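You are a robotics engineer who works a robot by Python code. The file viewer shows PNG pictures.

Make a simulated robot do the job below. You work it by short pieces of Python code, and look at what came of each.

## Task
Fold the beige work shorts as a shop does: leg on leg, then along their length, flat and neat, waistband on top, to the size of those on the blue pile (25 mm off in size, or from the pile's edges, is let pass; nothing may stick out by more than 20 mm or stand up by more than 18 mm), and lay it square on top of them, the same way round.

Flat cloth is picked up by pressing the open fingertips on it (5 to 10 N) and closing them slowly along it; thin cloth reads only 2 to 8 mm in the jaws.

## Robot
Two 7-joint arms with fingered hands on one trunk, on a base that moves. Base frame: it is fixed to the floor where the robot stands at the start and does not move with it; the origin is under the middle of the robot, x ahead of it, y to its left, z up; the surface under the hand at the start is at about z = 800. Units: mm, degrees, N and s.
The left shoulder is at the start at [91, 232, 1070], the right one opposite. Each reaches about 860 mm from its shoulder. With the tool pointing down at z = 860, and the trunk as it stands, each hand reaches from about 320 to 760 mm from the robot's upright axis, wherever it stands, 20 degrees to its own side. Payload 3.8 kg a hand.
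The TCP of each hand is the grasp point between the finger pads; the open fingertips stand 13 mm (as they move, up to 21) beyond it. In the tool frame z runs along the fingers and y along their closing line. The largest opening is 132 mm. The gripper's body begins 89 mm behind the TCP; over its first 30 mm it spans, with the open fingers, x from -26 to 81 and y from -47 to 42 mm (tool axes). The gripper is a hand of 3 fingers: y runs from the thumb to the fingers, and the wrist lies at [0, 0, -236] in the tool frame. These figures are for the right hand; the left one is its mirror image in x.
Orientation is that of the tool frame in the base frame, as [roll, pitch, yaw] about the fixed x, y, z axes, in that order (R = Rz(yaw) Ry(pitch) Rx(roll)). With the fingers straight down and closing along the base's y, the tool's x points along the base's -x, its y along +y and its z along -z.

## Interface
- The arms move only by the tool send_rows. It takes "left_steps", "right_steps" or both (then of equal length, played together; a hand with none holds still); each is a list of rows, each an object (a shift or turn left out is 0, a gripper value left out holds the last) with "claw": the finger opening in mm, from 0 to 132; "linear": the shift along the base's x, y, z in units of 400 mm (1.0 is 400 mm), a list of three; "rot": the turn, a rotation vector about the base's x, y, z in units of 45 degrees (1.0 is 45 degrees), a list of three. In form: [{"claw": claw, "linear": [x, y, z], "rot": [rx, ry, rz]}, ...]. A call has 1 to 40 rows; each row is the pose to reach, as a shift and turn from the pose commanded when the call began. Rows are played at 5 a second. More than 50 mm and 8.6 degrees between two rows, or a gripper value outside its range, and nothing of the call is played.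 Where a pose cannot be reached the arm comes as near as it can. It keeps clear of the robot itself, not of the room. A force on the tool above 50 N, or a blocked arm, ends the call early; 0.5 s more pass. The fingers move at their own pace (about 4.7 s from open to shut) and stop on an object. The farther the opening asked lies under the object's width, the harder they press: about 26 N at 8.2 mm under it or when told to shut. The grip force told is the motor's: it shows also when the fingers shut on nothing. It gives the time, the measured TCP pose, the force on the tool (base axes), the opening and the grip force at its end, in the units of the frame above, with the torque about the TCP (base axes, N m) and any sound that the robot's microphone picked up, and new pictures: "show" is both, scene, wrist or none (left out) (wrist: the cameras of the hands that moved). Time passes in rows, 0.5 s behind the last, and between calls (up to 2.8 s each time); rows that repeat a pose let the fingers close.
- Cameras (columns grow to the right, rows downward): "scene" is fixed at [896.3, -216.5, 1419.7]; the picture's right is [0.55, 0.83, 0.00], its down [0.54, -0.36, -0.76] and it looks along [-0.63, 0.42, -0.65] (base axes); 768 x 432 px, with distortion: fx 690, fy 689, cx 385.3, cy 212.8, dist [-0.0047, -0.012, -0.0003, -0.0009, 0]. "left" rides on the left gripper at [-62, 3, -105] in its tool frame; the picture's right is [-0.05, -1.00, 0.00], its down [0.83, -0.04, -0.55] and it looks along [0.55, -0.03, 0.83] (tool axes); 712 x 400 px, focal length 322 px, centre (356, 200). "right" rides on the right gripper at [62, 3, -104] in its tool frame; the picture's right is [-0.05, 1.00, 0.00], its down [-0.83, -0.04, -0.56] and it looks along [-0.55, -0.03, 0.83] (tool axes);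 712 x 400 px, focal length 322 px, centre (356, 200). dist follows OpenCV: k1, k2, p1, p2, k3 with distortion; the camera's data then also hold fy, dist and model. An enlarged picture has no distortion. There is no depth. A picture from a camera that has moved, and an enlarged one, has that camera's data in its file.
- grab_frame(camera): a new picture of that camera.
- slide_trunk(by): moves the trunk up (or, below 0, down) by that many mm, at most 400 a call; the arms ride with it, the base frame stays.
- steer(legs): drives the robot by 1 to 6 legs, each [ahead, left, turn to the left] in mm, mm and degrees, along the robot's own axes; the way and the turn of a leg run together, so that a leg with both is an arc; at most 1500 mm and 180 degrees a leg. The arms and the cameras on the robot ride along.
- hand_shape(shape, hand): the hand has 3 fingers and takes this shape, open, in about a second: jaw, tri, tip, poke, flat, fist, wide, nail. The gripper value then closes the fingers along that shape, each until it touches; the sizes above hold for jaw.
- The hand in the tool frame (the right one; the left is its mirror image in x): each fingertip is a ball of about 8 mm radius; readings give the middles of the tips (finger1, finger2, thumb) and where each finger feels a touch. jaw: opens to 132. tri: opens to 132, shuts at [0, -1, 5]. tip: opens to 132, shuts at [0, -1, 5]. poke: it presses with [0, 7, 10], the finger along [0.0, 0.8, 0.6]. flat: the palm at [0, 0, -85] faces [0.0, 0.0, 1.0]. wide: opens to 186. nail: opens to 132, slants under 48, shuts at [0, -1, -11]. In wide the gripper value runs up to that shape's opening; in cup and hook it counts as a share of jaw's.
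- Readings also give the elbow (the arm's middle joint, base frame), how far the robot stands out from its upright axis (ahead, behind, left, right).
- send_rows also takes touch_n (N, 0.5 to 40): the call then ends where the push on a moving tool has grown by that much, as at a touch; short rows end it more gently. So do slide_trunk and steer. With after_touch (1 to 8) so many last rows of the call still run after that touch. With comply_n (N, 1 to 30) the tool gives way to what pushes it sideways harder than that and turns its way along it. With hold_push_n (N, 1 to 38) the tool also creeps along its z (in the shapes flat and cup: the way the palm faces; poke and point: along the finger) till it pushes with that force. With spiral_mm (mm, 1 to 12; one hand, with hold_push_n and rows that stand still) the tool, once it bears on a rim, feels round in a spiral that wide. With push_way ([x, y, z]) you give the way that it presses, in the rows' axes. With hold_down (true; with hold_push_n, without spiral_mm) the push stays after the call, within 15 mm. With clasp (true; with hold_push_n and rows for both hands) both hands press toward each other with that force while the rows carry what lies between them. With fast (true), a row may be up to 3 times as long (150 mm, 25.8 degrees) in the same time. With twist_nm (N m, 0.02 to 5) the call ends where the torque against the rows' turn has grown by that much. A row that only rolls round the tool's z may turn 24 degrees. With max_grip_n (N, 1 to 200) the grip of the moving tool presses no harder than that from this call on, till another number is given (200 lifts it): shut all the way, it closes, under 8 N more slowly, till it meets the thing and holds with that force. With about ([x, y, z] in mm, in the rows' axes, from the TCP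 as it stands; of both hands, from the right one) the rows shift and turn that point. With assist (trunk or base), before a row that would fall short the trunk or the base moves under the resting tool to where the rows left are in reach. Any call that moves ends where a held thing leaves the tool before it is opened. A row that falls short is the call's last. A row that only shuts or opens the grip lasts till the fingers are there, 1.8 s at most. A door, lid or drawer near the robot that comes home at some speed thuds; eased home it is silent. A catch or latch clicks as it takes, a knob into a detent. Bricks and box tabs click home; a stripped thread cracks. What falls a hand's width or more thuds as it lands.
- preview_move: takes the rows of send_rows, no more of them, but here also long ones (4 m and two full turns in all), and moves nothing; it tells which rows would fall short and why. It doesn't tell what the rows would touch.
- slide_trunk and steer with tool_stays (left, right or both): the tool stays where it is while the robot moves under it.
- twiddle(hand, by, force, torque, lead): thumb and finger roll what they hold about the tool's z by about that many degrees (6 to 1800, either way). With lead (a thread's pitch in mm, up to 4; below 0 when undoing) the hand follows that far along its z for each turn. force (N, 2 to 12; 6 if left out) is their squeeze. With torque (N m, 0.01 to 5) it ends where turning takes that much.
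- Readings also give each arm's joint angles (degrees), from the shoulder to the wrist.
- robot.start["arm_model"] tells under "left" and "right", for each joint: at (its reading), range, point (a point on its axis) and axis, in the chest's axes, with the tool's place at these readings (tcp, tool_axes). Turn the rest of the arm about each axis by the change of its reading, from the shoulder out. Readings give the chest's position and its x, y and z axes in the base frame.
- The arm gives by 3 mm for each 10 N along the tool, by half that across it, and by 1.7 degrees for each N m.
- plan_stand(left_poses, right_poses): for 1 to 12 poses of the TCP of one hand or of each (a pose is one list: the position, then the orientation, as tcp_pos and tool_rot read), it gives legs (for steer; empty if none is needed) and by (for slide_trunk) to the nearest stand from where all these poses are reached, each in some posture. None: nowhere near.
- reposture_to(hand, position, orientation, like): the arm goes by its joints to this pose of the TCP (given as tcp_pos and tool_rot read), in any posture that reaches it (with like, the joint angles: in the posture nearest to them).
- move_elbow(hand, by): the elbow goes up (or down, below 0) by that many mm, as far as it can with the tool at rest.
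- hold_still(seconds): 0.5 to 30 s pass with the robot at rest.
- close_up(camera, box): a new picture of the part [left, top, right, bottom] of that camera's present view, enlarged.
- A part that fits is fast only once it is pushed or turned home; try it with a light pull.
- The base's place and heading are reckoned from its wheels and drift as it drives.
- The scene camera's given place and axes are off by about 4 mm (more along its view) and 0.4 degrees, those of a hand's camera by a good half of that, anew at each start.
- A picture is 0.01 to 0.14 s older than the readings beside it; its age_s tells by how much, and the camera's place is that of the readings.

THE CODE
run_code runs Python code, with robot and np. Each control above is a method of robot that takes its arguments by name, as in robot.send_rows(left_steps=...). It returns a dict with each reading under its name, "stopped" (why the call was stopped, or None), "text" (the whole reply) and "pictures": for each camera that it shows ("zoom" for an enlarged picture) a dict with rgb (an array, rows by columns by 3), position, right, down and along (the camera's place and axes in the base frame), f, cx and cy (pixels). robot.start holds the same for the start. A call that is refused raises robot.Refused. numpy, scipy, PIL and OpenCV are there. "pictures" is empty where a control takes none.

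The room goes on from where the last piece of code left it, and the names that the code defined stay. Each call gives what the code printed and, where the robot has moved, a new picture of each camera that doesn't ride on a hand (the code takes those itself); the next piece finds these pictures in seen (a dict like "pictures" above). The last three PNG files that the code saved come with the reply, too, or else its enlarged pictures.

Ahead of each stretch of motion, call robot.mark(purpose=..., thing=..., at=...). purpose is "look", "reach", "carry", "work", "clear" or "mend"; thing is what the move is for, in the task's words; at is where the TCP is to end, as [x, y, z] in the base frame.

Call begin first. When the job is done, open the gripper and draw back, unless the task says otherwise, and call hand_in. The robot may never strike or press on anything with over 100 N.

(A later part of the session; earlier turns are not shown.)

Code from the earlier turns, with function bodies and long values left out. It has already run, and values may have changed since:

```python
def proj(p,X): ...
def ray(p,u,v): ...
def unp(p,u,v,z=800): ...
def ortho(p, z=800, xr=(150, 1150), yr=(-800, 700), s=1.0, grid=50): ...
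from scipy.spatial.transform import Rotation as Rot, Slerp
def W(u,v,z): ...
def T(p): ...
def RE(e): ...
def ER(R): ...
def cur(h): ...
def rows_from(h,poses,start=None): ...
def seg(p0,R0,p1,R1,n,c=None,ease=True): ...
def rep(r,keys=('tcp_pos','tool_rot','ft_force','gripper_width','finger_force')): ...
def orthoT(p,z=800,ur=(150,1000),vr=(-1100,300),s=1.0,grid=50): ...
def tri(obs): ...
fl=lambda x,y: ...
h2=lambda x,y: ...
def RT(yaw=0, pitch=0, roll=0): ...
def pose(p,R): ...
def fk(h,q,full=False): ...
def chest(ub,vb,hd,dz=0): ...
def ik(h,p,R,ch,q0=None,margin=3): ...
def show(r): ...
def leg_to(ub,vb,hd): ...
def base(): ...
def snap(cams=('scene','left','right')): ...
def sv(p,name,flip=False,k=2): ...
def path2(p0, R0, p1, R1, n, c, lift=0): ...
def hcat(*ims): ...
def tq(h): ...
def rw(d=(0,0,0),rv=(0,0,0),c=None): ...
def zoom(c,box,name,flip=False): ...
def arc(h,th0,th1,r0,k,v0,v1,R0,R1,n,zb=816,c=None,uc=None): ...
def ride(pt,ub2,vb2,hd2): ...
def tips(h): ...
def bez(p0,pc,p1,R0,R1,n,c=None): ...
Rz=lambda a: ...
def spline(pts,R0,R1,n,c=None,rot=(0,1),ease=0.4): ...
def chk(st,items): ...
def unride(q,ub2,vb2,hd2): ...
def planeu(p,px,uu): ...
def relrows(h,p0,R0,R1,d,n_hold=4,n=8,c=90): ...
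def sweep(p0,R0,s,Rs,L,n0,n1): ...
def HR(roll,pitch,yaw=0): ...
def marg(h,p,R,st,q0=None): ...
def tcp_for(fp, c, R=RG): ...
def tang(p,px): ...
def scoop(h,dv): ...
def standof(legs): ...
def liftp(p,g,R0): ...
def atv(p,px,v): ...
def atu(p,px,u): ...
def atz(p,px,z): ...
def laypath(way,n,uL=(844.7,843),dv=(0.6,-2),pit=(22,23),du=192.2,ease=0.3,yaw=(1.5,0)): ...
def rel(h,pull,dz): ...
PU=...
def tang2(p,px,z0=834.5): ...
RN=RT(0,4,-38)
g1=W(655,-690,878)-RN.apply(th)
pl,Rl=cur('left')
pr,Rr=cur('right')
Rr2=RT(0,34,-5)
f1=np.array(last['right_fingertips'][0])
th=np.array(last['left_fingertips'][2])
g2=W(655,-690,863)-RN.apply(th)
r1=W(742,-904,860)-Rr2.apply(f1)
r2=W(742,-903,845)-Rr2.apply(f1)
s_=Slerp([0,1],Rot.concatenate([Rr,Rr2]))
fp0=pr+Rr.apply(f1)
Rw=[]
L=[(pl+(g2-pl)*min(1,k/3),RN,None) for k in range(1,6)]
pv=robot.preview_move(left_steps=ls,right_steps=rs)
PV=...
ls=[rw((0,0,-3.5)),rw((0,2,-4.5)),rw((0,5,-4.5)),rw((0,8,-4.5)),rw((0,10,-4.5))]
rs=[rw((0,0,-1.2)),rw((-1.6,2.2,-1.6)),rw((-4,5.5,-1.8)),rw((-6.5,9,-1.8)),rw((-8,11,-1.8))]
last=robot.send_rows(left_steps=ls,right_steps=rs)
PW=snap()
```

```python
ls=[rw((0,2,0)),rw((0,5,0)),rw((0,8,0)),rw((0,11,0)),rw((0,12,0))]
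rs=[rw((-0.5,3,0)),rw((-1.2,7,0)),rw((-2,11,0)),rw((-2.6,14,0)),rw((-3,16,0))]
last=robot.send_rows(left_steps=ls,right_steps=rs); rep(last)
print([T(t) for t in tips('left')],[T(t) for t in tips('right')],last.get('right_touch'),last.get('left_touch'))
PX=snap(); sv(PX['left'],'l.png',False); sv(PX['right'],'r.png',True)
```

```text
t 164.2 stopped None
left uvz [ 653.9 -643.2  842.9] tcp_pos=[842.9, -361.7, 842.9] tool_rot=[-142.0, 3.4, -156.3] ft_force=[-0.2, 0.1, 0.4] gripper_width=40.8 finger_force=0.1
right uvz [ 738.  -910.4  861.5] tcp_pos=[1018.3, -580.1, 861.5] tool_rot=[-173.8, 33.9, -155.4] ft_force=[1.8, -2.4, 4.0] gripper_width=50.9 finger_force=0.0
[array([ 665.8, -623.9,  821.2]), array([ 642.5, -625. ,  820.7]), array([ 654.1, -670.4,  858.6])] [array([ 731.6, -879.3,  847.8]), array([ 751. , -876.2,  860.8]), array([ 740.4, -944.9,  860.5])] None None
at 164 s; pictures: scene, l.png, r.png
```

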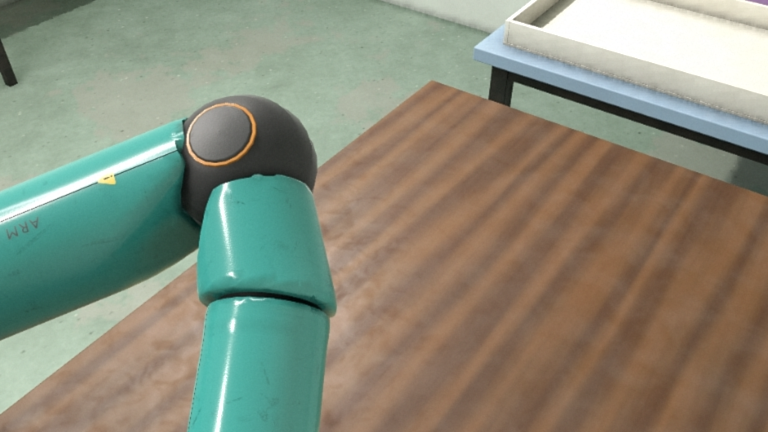

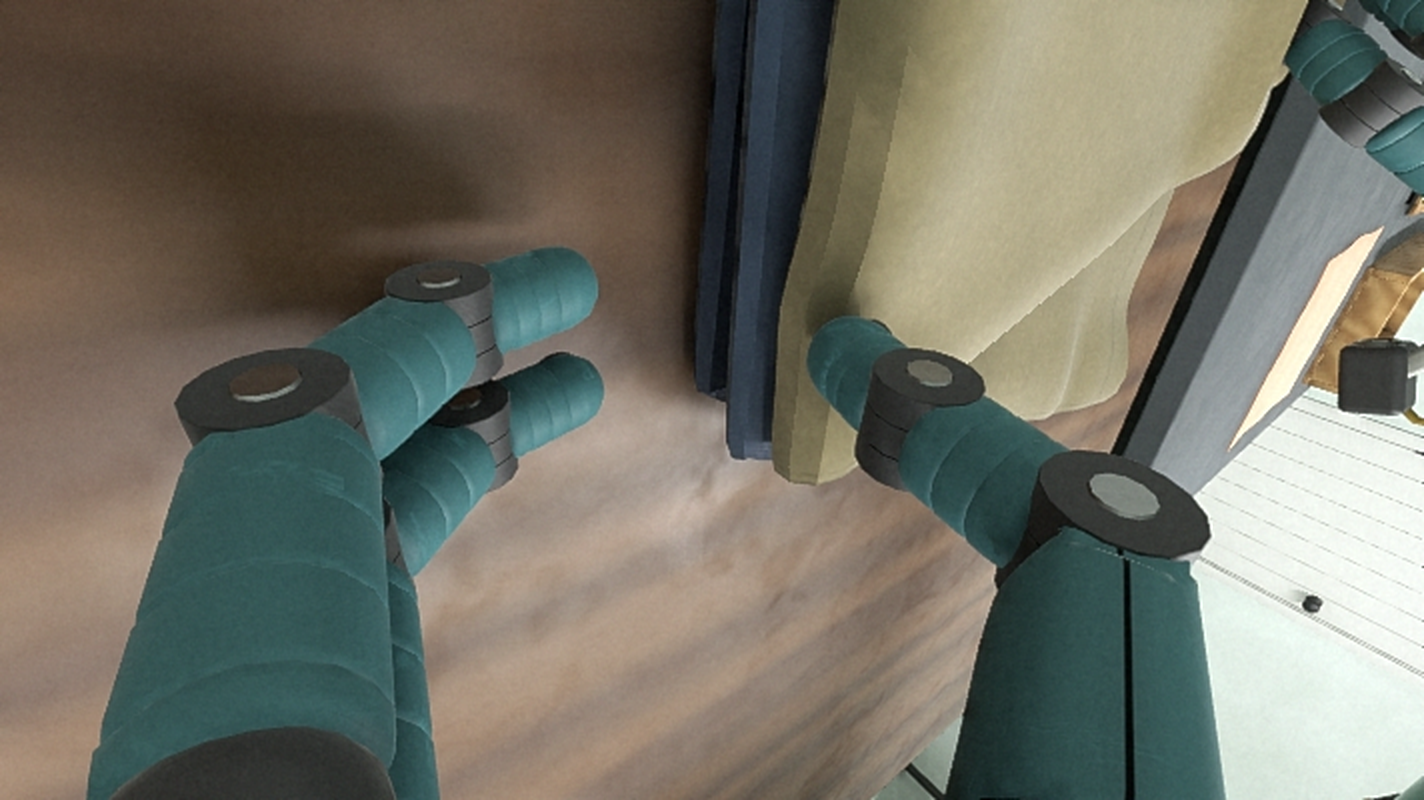

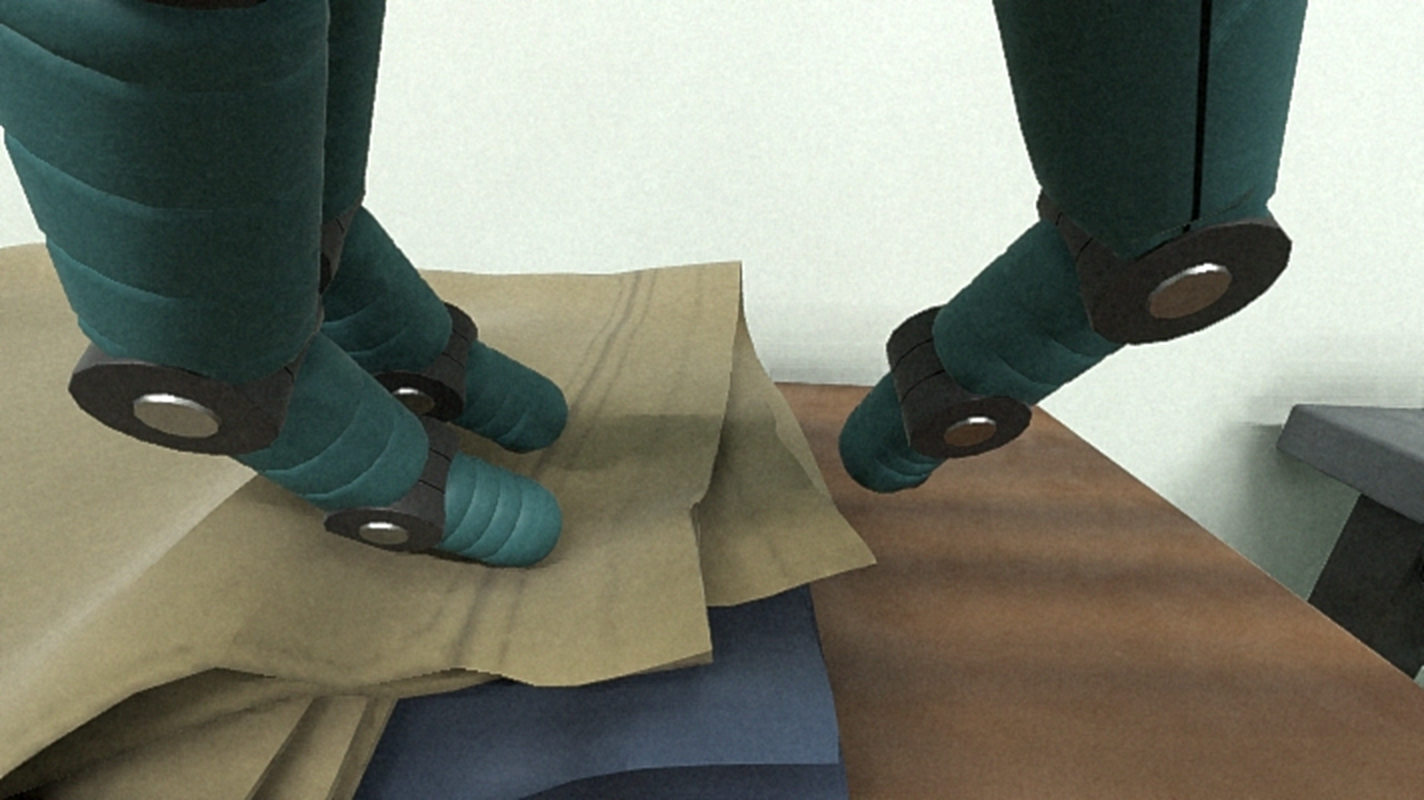

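```python
for nm,PY,o,i,h1,h2_ in[('V',PV,(719,622),(827,575),None,None),('W',PW,(720,638),(859,547),(200,745),(275,728)),('X',PX,(711,660),(876,562),(318,699),(398,700))]:
    q=PY['right']; print(nm,'outer',T(unp(q,*fl(*o),846)),'inner',T(unp(q,*fl(*i),842)),[T(unp(q,*fl(*h),z)) for h,z in((h1,842),(h2_,836)) if h])
q=PX['right']; p=PX['left']
X,e=tri([(q,*fl(215,668)),(p,*h2(1172,190))]); print('ruck',T(X),e)
print([T(unp(q,*fl(215,668),z)) for z in(850,860,870)])
print('far corner',atu(q,fl(741,262),888))
for px in[(832,5),(800,200),(778,330),(774,470)]: print(tang2(p,h2(*px)))
zR=zoom('right',[400,0,712,175],'z1.png',True)
zL=zoom('left',[470,20,660,230],'z2.png')
```

```text
V outer [ 716.6 -934.3  846. ] inner [ 733.9 -955.2  842. ] []
W outer [ 705.2 -925.3  846. ] inner [ 734.6 -954.3  842. ] [array([ 690.3, -861.5,  842. ]), array([ 698. , -864.8,  836. ])]
X outer [ 697.3 -909.1  846. ] inner [ 726.2 -941.5  842. ] [array([ 693.7, -857.4,  842. ]), array([ 699.1, -864.7,  836. ])]
ruck [ 677.6 -849.7  849.8] [10.1, 10.1]
[array([ 690.8, -848. ,  850. ]), array([ 680.9, -856.5,  860. ]), array([ 671., -865.,  870.])]
far corner [ 888. -929.  868.]
('u 714', [(9, -676.4, -667.4), (12, -677.6, -665.6), (15, -678.8, -663.8)])
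('u 683', [(9, -674.0, -665.0), (12, -675.2, -663.2), (15, -676.4, -661.4)])
('u 658', [(9, -671.8, -662.8), (12, -673.1, -661.1), (15, -674.3, -659.3)])
('u 622', [(9, -675.7, -666.7), (12, -676.9, -664.9), (15, -678.1, -663.1)])
at 164 s; pictures: z1.png, z2.png
```

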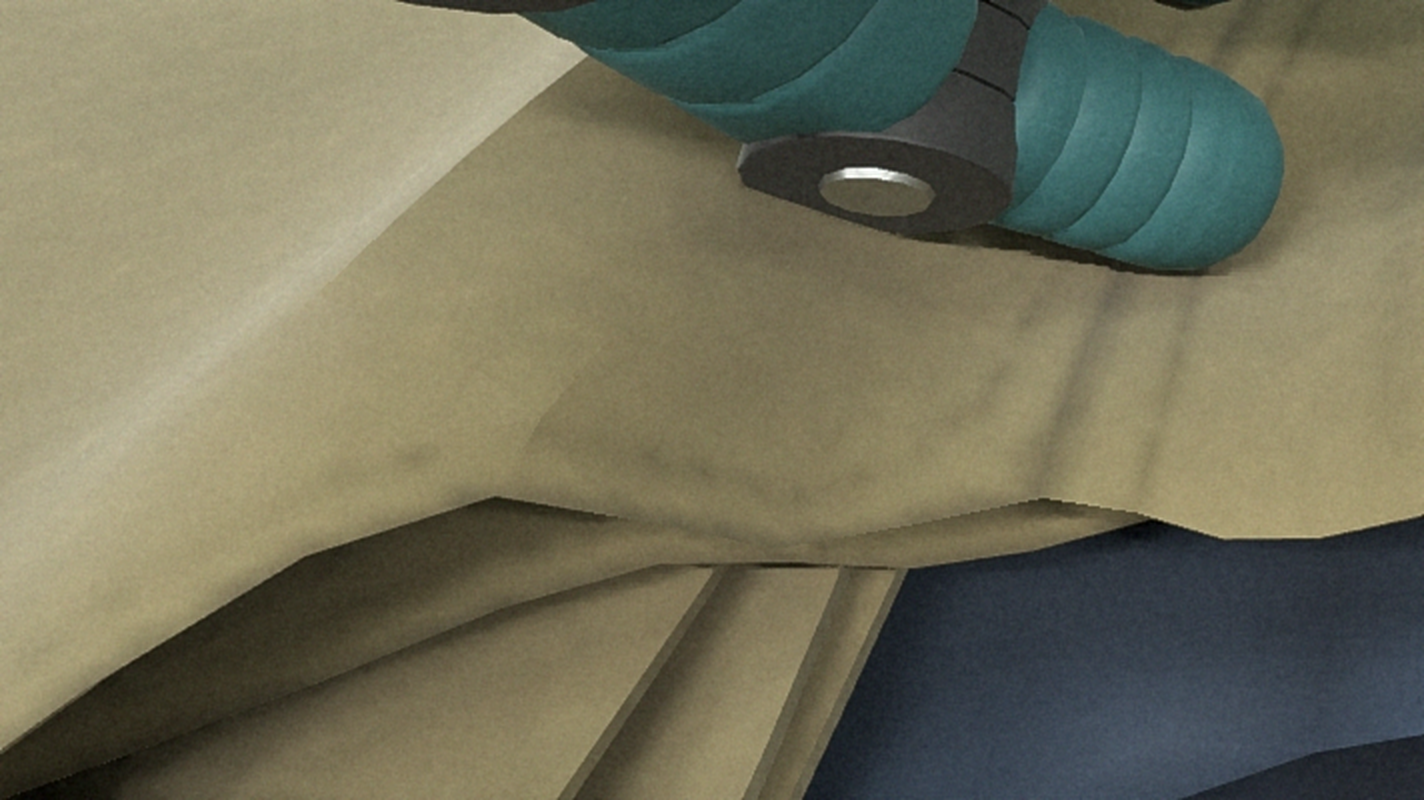

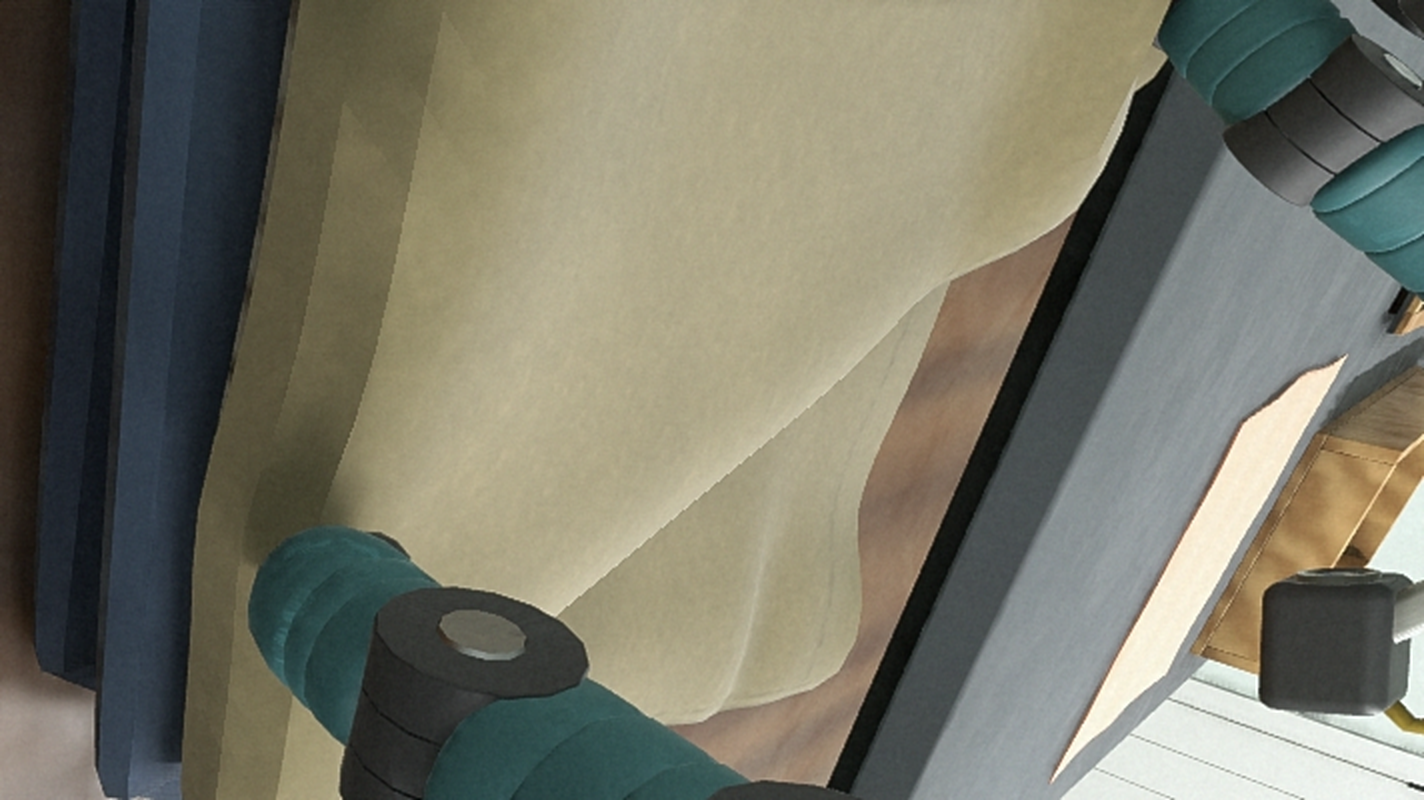

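```python
rs=[rw((-0.6,2,0)),rw((-1.4,4.5,0)),rw((-2,6,0)),rw((-2,6,3)),rw((-3,5,9)),rw((-10,0,15)),rw((-20,-7,18)),rw((-28,-12,18)),rw((-31,-14,17))]
ls=[rw((0,0,0)),rw((0,0,0)),rw((0,0,0)),rw((0,0,3)),rw((0,0,9)),rw((0,0,16)),rw((0,0,22)),rw((0,0,26)),rw((0,0,28))]
robot.mark(purpose="mend",thing="upper half of the waistband",at=(cur('right')[0]+W(-31,-14,0)).round().tolist())
last=robot.send_rows(left_steps=ls,right_steps=rs); rep(last)
print([T(t) for t in tips('left')],[T(t) for t in tips('right')])
PY=snap(); sv(PY['left'],'l.png',False); sv(PY['right'],'r.png',True)
```

```text
t 166.3 stopped None
left uvz [ 654.  -642.5  871. ] tcp_pos=[842.7, -361.1, 871.0] tool_rot=[-142.0, 3.4, -156.2] ft_force=[0.0, 0.2, 0.1] gripper_width=40.8 finger_force=0.1
right uvz [ 706.8 -921.5  876.6] tcp_pos=[993.3, -601.8, 876.6] tool_rot=[-173.7, 33.8, -155.2] ft_force=[0.2, 0.2, 0.2] gripper_width=51.6 finger_force=0.1
[array([ 665.8, -623.2,  849.3]), array([ 642.5, -624.4,  848.8]), array([ 654.2, -669.8,  886.7])] [array([ 700. , -887.9,  862.9]), array([ 719.8, -887.3,  875.8]), array([ 709.4, -956. ,  875.7])]
at 166 s; pictures: scene, l.png, r.png
```

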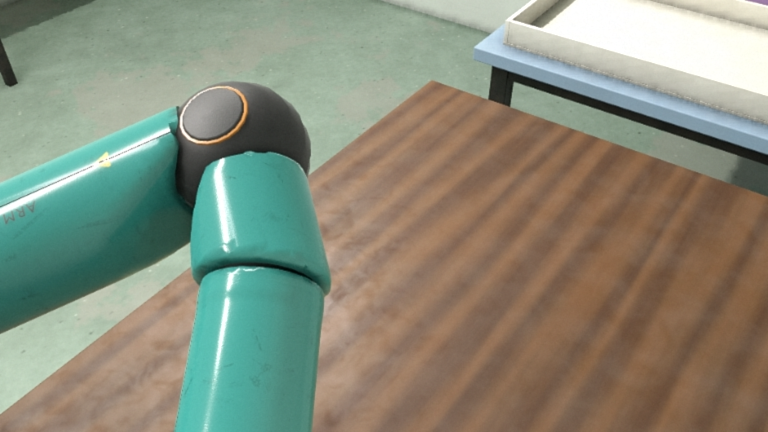

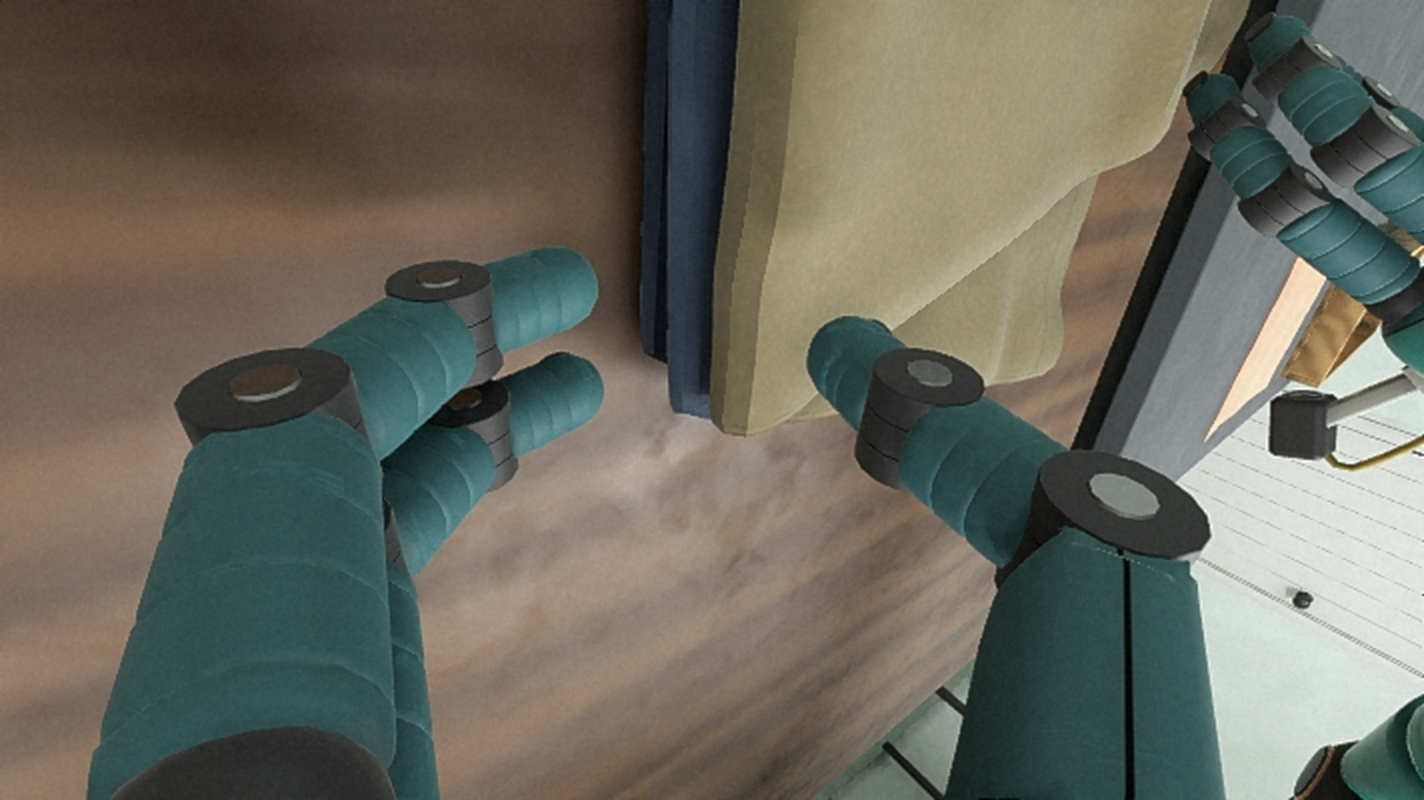

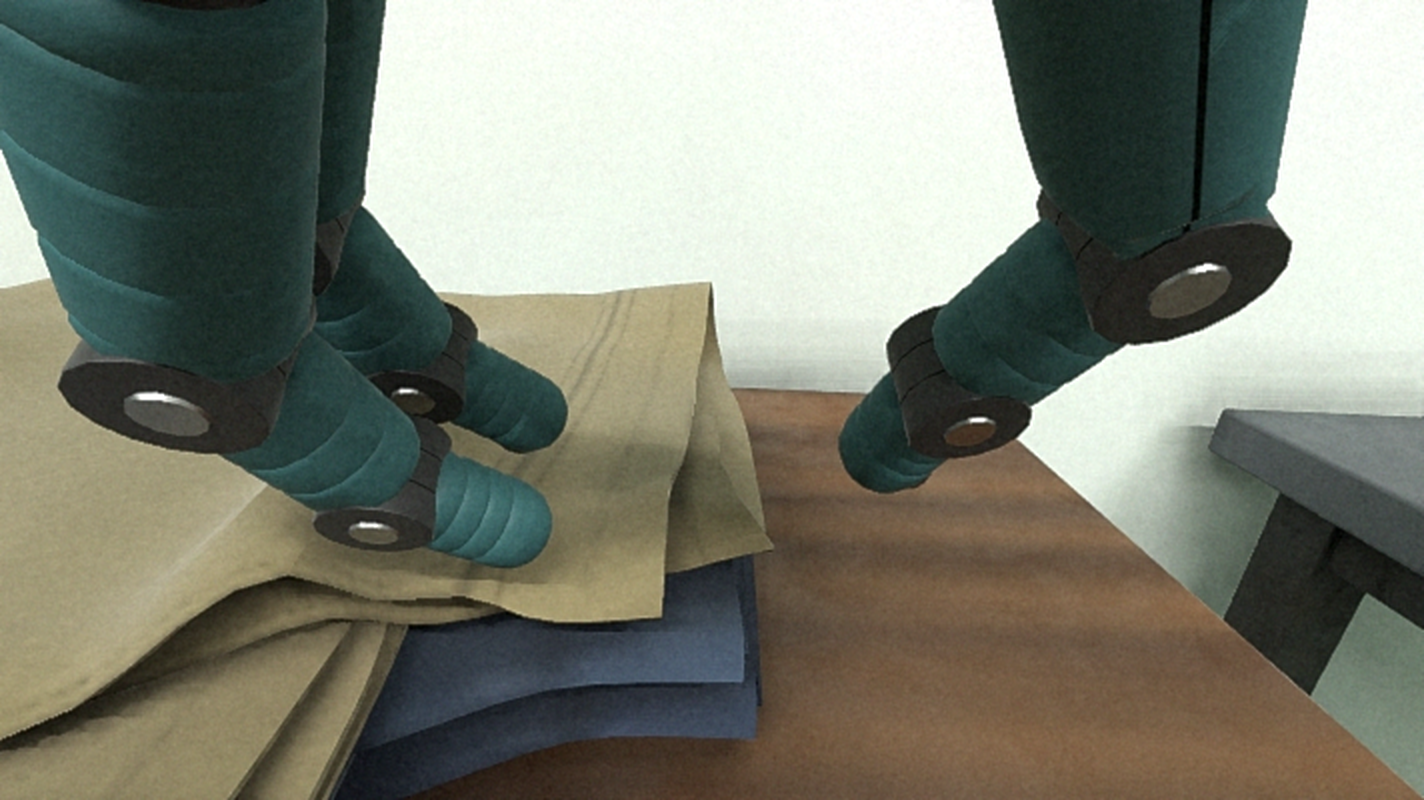

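```python
q=PY['right']
for nm,px,zs in[('outer',(662,616),(842,846,850)),('outer side',(540,621),(842,846)),('inner',(773,548),(836,842,848)),('inner side',(667,573),(836,839)),('inner side',(500,612),(836,839)),('inner side',(410,625),(838,842)),('blue',(744,681),(829,))]:
    print(nm,[T(unp(q,*fl(*px),z)).tolist() for z in zs])
zR=zoom('right',[300,20,620,200],'z1.png',True)
```

```text
outer [[697.1, -913.3, 842.0], [692.5, -913.3, 846.0], [687.8, -913.3, 850.0]]
outer side [[695.0, -890.3, 842.0], [690.5, -891.3, 846.0]]
inner [[729.1, -939.9, 836.0], [720.6, -938.2, 842.0], [712.0, -936.4, 848.0]]
inner side [[718.3, -914.0, 836.0], [714.3, -914.0, 839.0]]
inner side [[704.2, -880.1, 836.0], [700.7, -881.2, 839.0]]
inner side [[697.7, -864.8, 838.0], [693.2, -866.9, 842.0]]
blue [[693.9, -930.1, 829.0]]
at 166 s; pictures: z1.png
```

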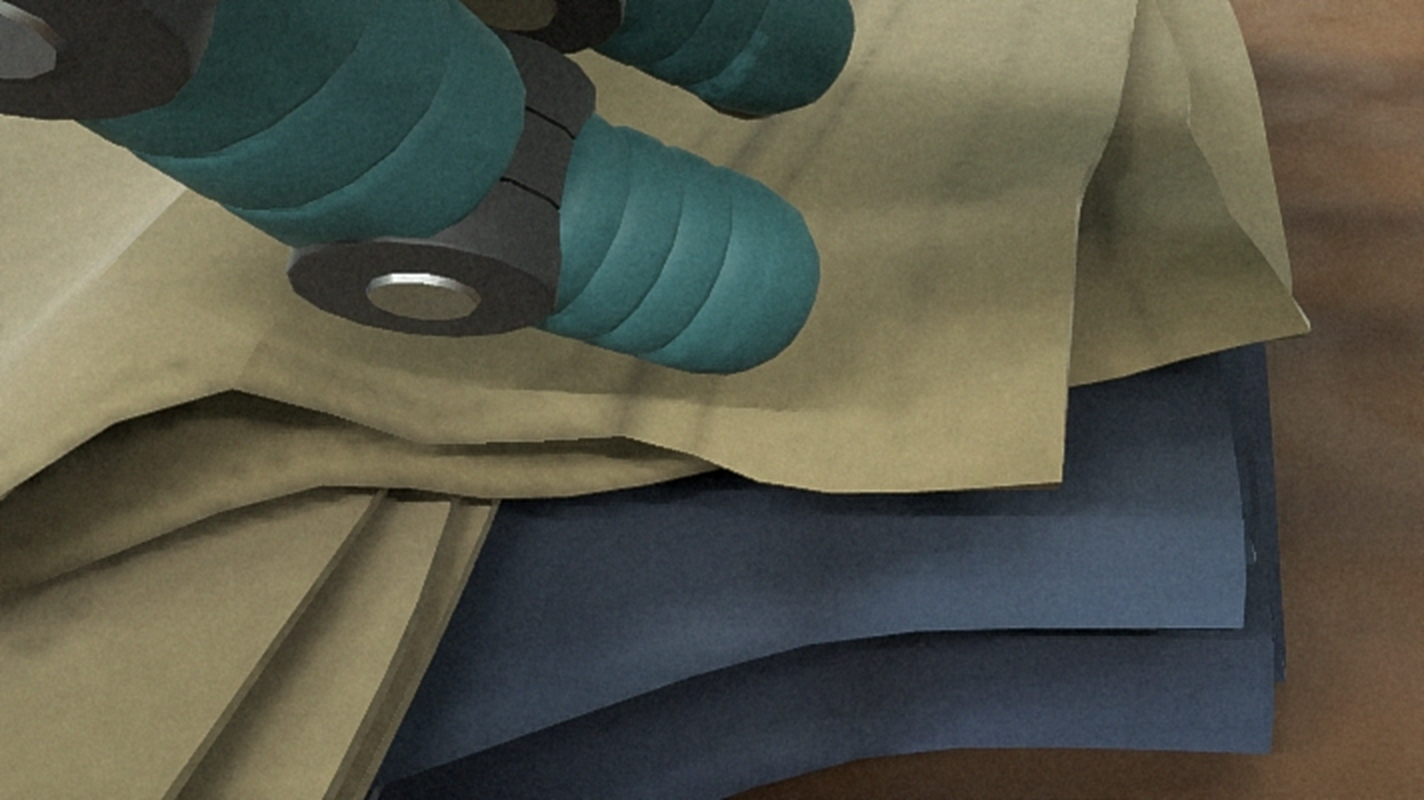

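```python
pr,Rr=cur('right'); t=tips('right')[0]
d=W(701,-895,841)-t
Rw=[(pr+W(*(T(d)*[1,1,0]))*min(1,k*2.5)+np.array([0,0,d[2]*k]),Rr,None) for k in(0.2,0.4,0.6,0.8,1.0)]
last=robot.send_rows(right_steps=rows_from('right',Rw),touch_n=2.5); rep(last)
print([T(t) for t in tips('right')])
if last['stopped'] and 844<T(tips('right')[0])[2]<850:
    rs=[rw((0,0,-0.8)),rw((1,-3,-1.0)),rw((2.6,-8,-1.0)),rw((4.2,-13,-1.0)),rw((5.8,-18,-1.0)),rw((7,-22,-1.0)),rw((7.6,-24,-1.0))]
    last=robot.send_rows(right_steps=rs); rep(last)
    print([T(t) for t in tips('right')])
PZ=snap(); sv(PZ['left'],'l.png',False); sv(PZ['right'],'r.png',True)
```

```text
t 168.1 stopped stopped in row 5 (right hand): the force on the tool changed by as much as was asked; the commanded pose now lies on the row's line, as far along as the tool got
left uvz [ 653.7 -642.6  870.8] tcp_pos=[842.5, -361.2, 870.8] tool_rot=[-142.0, 3.4, -156.2] ft_force=[-0.1, 0.0, 0.1] gripper_width=40.8 finger_force=0.1
right uvz [ 708.3 -928.   859. ] tcp_pos=[997.0, -607.3, 859.0] tool_rot=[-173.9, 33.8, -155.3] ft_force=[0.4, 0.6, 1.4] gripper_width=51.4 finger_force=0.0
[array([ 700.8, -894.4,  845.9]), array([ 721.2, -893.8,  858.3]), array([ 710.8, -962.5,  858. ])]
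t 169.9 stopped None
left uvz [ 653.8 -642.5  870.9] tcp_pos=[842.5, -361.1, 870.9] tool_rot=[-142.0, 3.4, -156.2] ft_force=[-0.1, 0.1, 0.2] gripper_width=40.8 finger_force=0.1
right uvz [ 715.2 -953.1  858.5] tcp_pos=[1012.6, -628.2, 858.5] tool_rot=[-173.9, 33.7, -155.3] ft_force=[-0.8, 0.7, 1.4] gripper_width=51.6 finger_force=0.0
[array([ 707.7, -919.5,  845.4]), array([ 728.2, -918.9,  857.8]), array([ 717.7, -987.6,  857.5])]
at 170 s; pictures: scene, l.png, r.png
```

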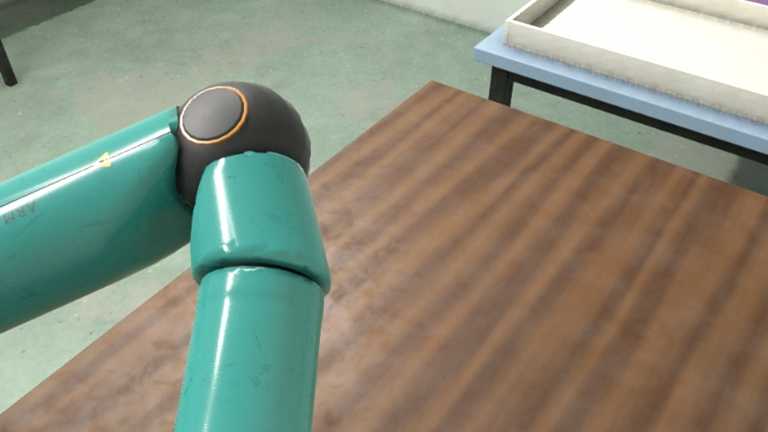

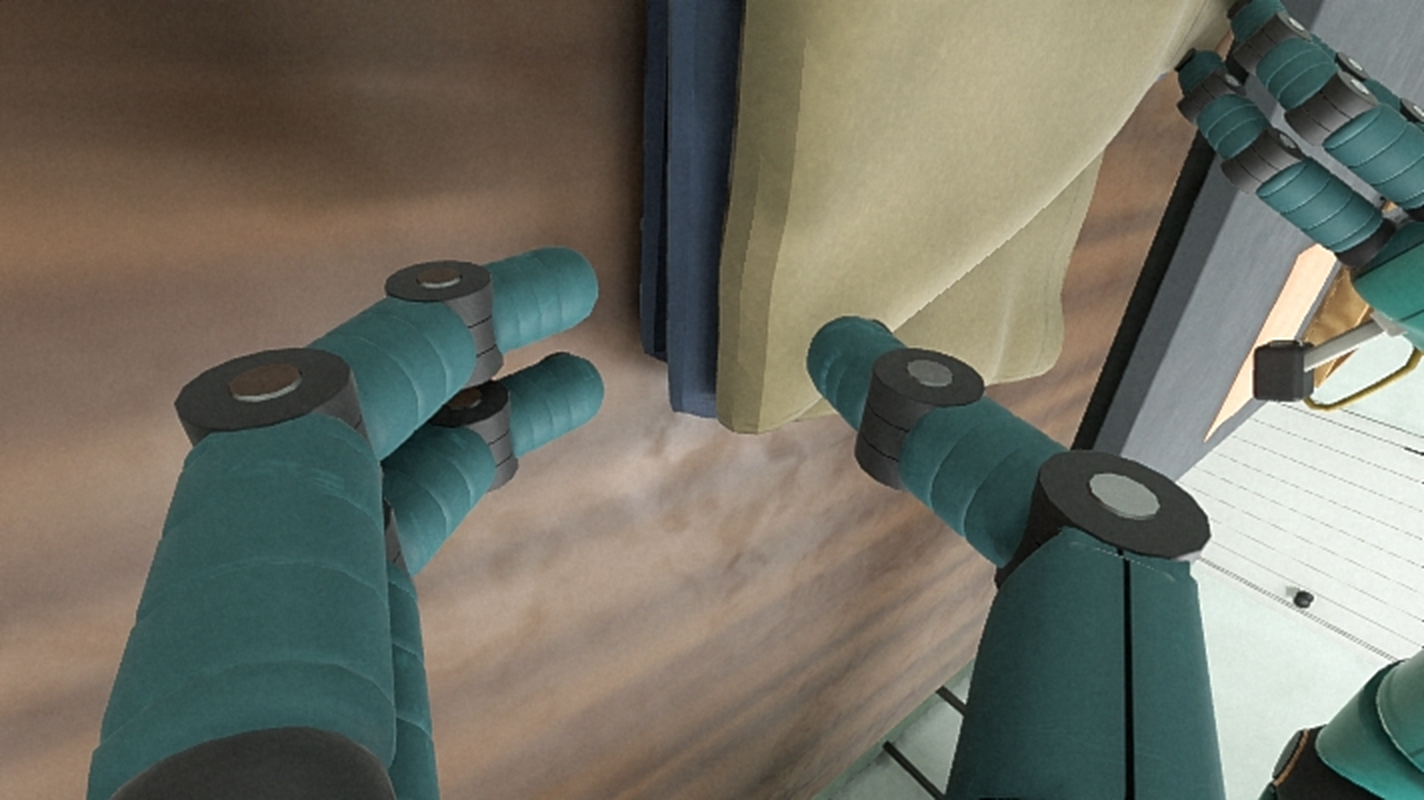

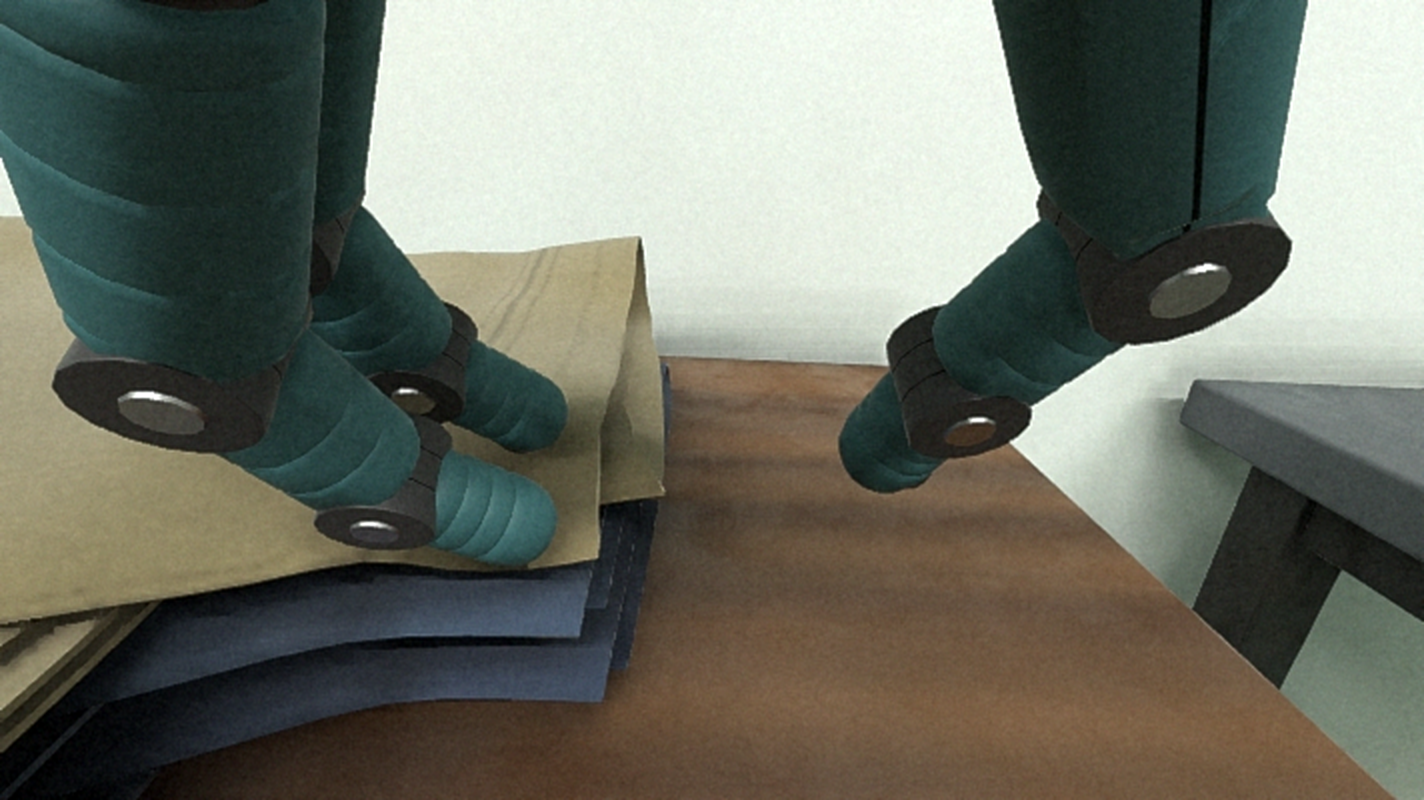

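```python
q=PZ['right']; p=PZ['left']
for nm,px,zs in[('outer',(598,560),(838,842,846)),('inner',(665,494),(836,842,848)),('blue',(580,637),(829,))]:
    print(nm,[T(unp(q,*fl(*px),z)).tolist() for z in zs])
X,e=tri([(q,*fl(639,237)),(PY['right'],*fl(710,283))]); print('far corner',T(X),e,atu(q,fl(639,237),892))
for px in[(639,237),(560,246),(510,254),(420,254),(5,217)]: print('ridge',atu(q,fl(*px),888))
for px in[(742,5),(730,200),(720,330),(717,410)]: print(tang2(p,h2(*px)))
# loop's near end from two left-camera views
X,e=tri([(p,*h2(759,433)),(PY['left'],*h2(748,435))]); print(T(X),e)
X,e=tri([(PU['left'],*h2(660,400)),(PV['left'],*h2(775,501))]); print('loop top earlier',T(X),e)
zR=zoom('right',[340,60,480,300],'z1.png',True)
```

```text
outer [[703.7, -932.6, 838.0], [698.3, -933.3, 842.0], [692.9, -934.0, 846.0]]
inner [[731.1, -944.2, 836.0], [721.0, -944.3, 842.0], [710.9, -944.4, 848.0]]
blue [[694.0, -930.6, 829.0]]
far corner [ 877.8 -928.5  869.8] [0.5, 0.5] [ 892. -928.  868.]
ridge [ 888. -928.  869.]
ridge [ 888. -894.  863.]
ridge [ 888. -873.  859.]
ridge [ 888. -835.  857.]
ridge [ 888. -671.  863.]
('u 714', [(9, -679.3, -670.3), (12, -680.7, -668.7), (15, -682.1, -667.1)])
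('u 677', [(9, -679.3, -670.3), (12, -680.7, -668.7), (15, -682.1, -667.1)])
('u 645', [(9, -678.7, -669.7), (12, -680.1, -668.1), (15, -681.5, -666.5)])
('u 622', [(9, -679.3, -670.3), (12, -680.7, -668.7), (15, -682.1, -667.1)])
[ 699.5 -582.7  945.4] [0.0, 0.0]
loop top earlier [ 613.4 -686.1  848.3] [0.3, 0.3]
at 170 s; pictures: z1.png
```

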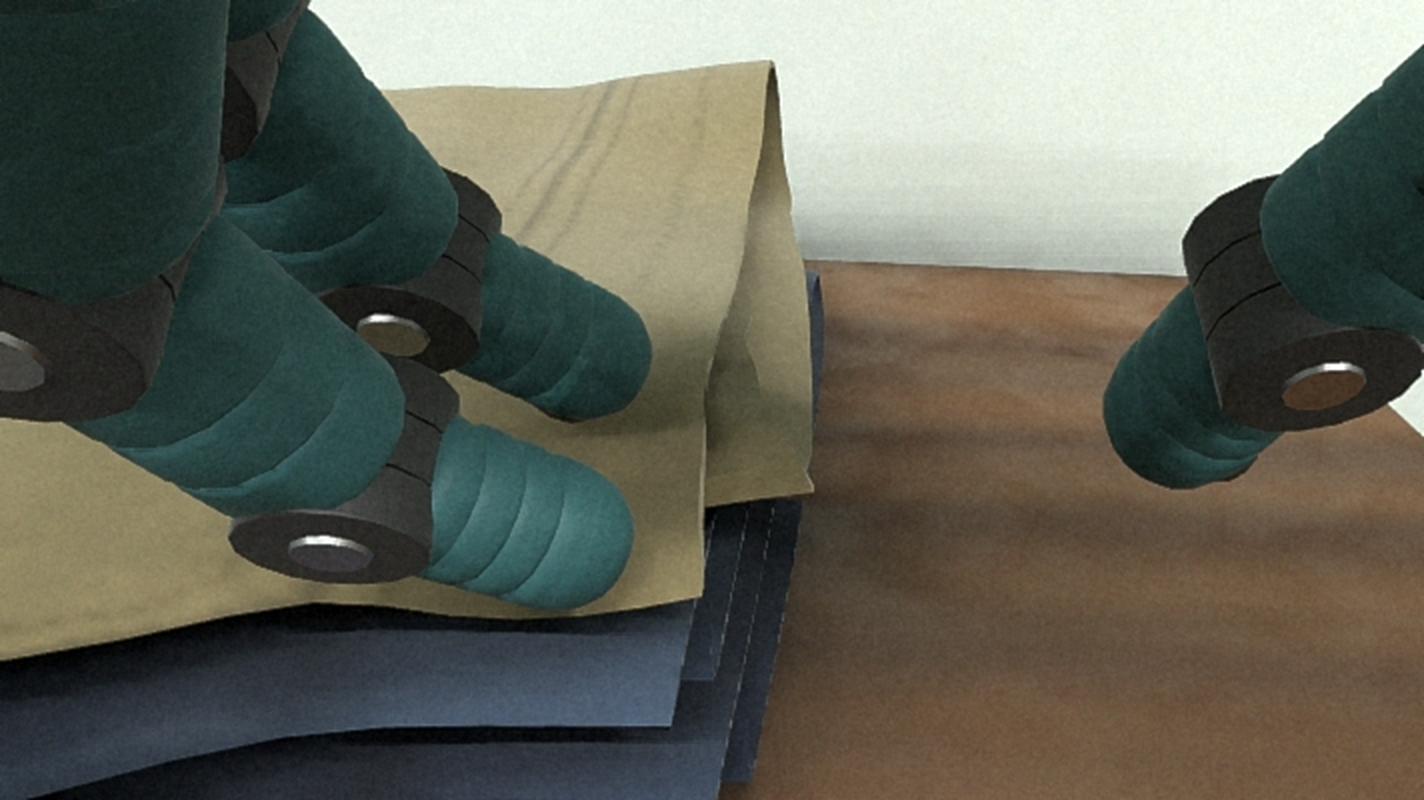

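```python
pl,Rl=cur('left')
RP=Rz(90)*RT(0,0,0)
g=W(678,-681,886)
n=13
L=spline([pl,W(662,-655,897),g],Rl,RP,n,64,rot=(0,0.95))
for p_,R_,c in L[::2]: print([T(p_+R_.apply(t)).round().astype(int).tolist() for t in([-12,38,5],[12,38,5],[0,-38,5])])
ls=rows_from('left',L)
pv=robot.preview_move(left_steps=rows_from('left',L+[(W(678,-681,857),RP,None),(W(678,-681,886),RP,None),(W(836,-682,886),RP,None),(W(836,-682,857),RP,None)])); print(pv['text'][:300])
if 'every row is in reach' in pv['text']:
    robot.mark(purpose="work",thing="fold of the beige work shorts",at=W(678,-681,859).round().tolist())
    last=robot.send_rows(left_steps=ls); rep(last)
    print([T(t) for t in tips('left')])
    P1=snap(); sv(P1['left'],'l.png',False); sv(P1['right'],'r.png',True)
```

```text
[[663, -614, 849], [639, -618, 848], [659, -677, 893]]
[[656, -614, 860], [634, -623, 861], [670, -679, 899]]
[[648, -619, 872], [629, -633, 874], [682, -680, 904]]
[[642, -628, 881], [628, -647, 883], [694, -680, 904]]
[[639, -642, 884], [630, -664, 886], [704, -680, 897]]
[[638, -658, 883], [635, -681, 884], [712, -680, 888]]
[[640, -669, 881], [640, -693, 881], [716, -681, 881]]
every row is in reach
left fingertips at the last pose, as now bent (base frame): [[995.0, -331.0, 851.0], [1005.0, -353.0, 852.0], [1055.0, -321.0, 853.0]]
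t 173.0 stopped None
left uvz [ 677.7 -681.3  885.7] tcp_pos=[878.9, -388.6, 885.7] tool_rot=[179.9, 0.0, -68.8] ft_force=[-0.2, 0.3, 0.5] gripper_width=63.1 finger_force=0.1
right uvz [ 715.2 -953.   858.9] tcp_pos=[1012.5, -628.1, 858.9] tool_rot=[-173.9, 33.7, -155.2] ft_force=[-0.1, -0.2, 2.0] gripper_width=51.4 finger_force=0.0
[array([ 638.8, -669. ,  880.5]), array([ 637.7, -693.5,  880.7]), array([ 719.2, -681.6,  881.7])]
at 173 s; pictures: scene, l.png, r.png
```

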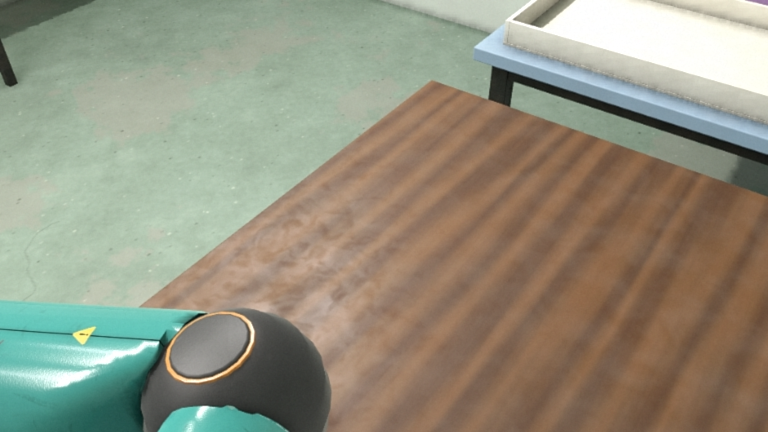

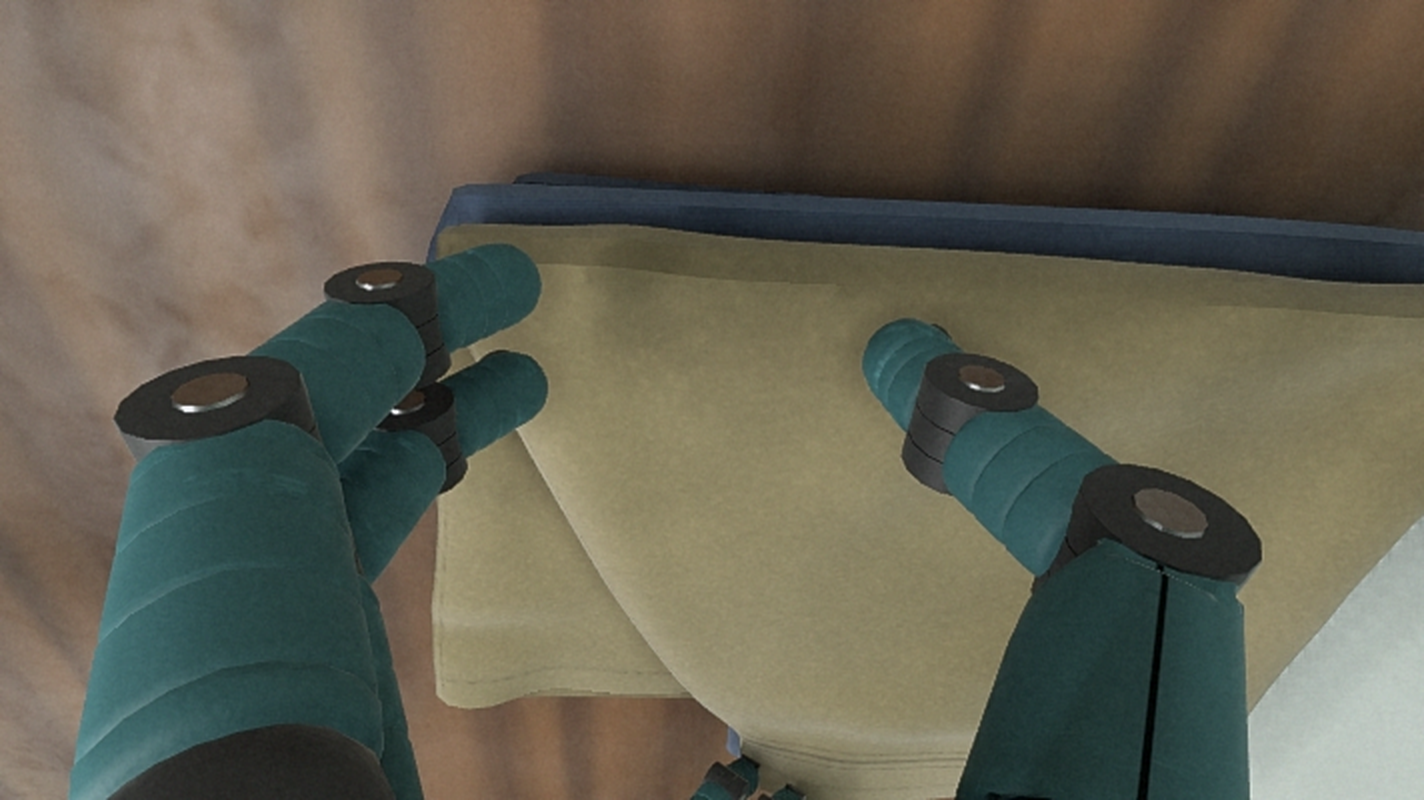

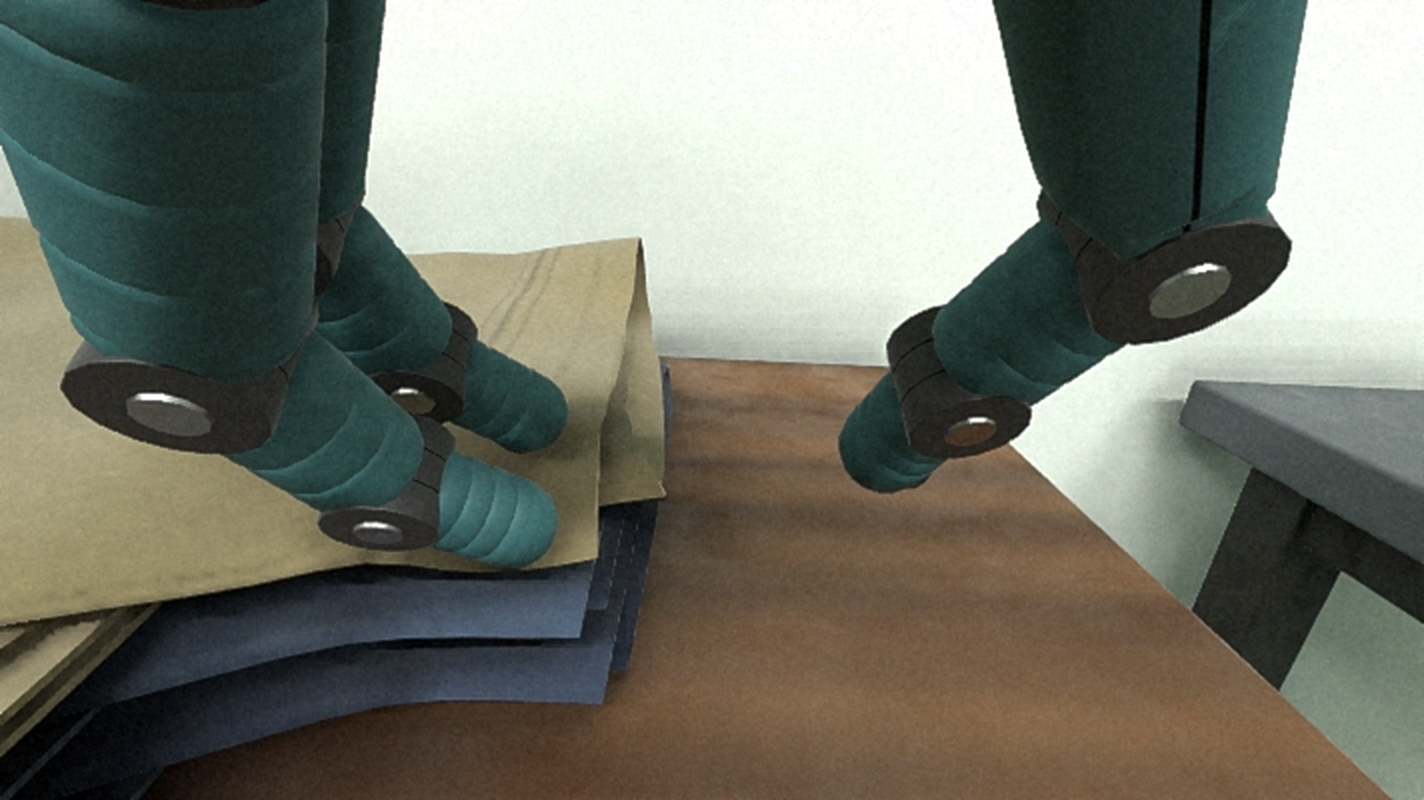

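```python
rs_=[rw((0,-3,-10)),rw((0,-3,-18)),rw((0,-3,-24)),rw((0,-3,-29)),rw((0,-3,-34))]
last=robot.send_rows(left_steps=rs_,touch_n=8); rep(last)
print([T(t) for t in tips('left')],last.get('left_touch'))
P2=snap(); sv(P2['left'],'l.png',False)
```

```text
t 174.7 stopped None
left uvz [ 677.8 -684.1  854.6] tcp_pos=[880.0, -391.2, 854.6] tool_rot=[-180.0, -0.1, -68.8] ft_force=[-0.2, 1.6, 7.5] gripper_width=63.6 finger_force=0.1
right uvz [ 715.  -952.5  859.2] tcp_pos=[1012.2, -627.7, 859.2] tool_rot=[-173.9, 33.8, -155.2] ft_force=[0.1, -0.2, 2.1] gripper_width=51.1 finger_force=0.1
[array([ 638.9, -671.9,  849.3]), array([ 637.8, -696.4,  849.5]), array([ 719.3, -684.4,  850.7])] None
at 175 s; pictures: scene, l.png
```

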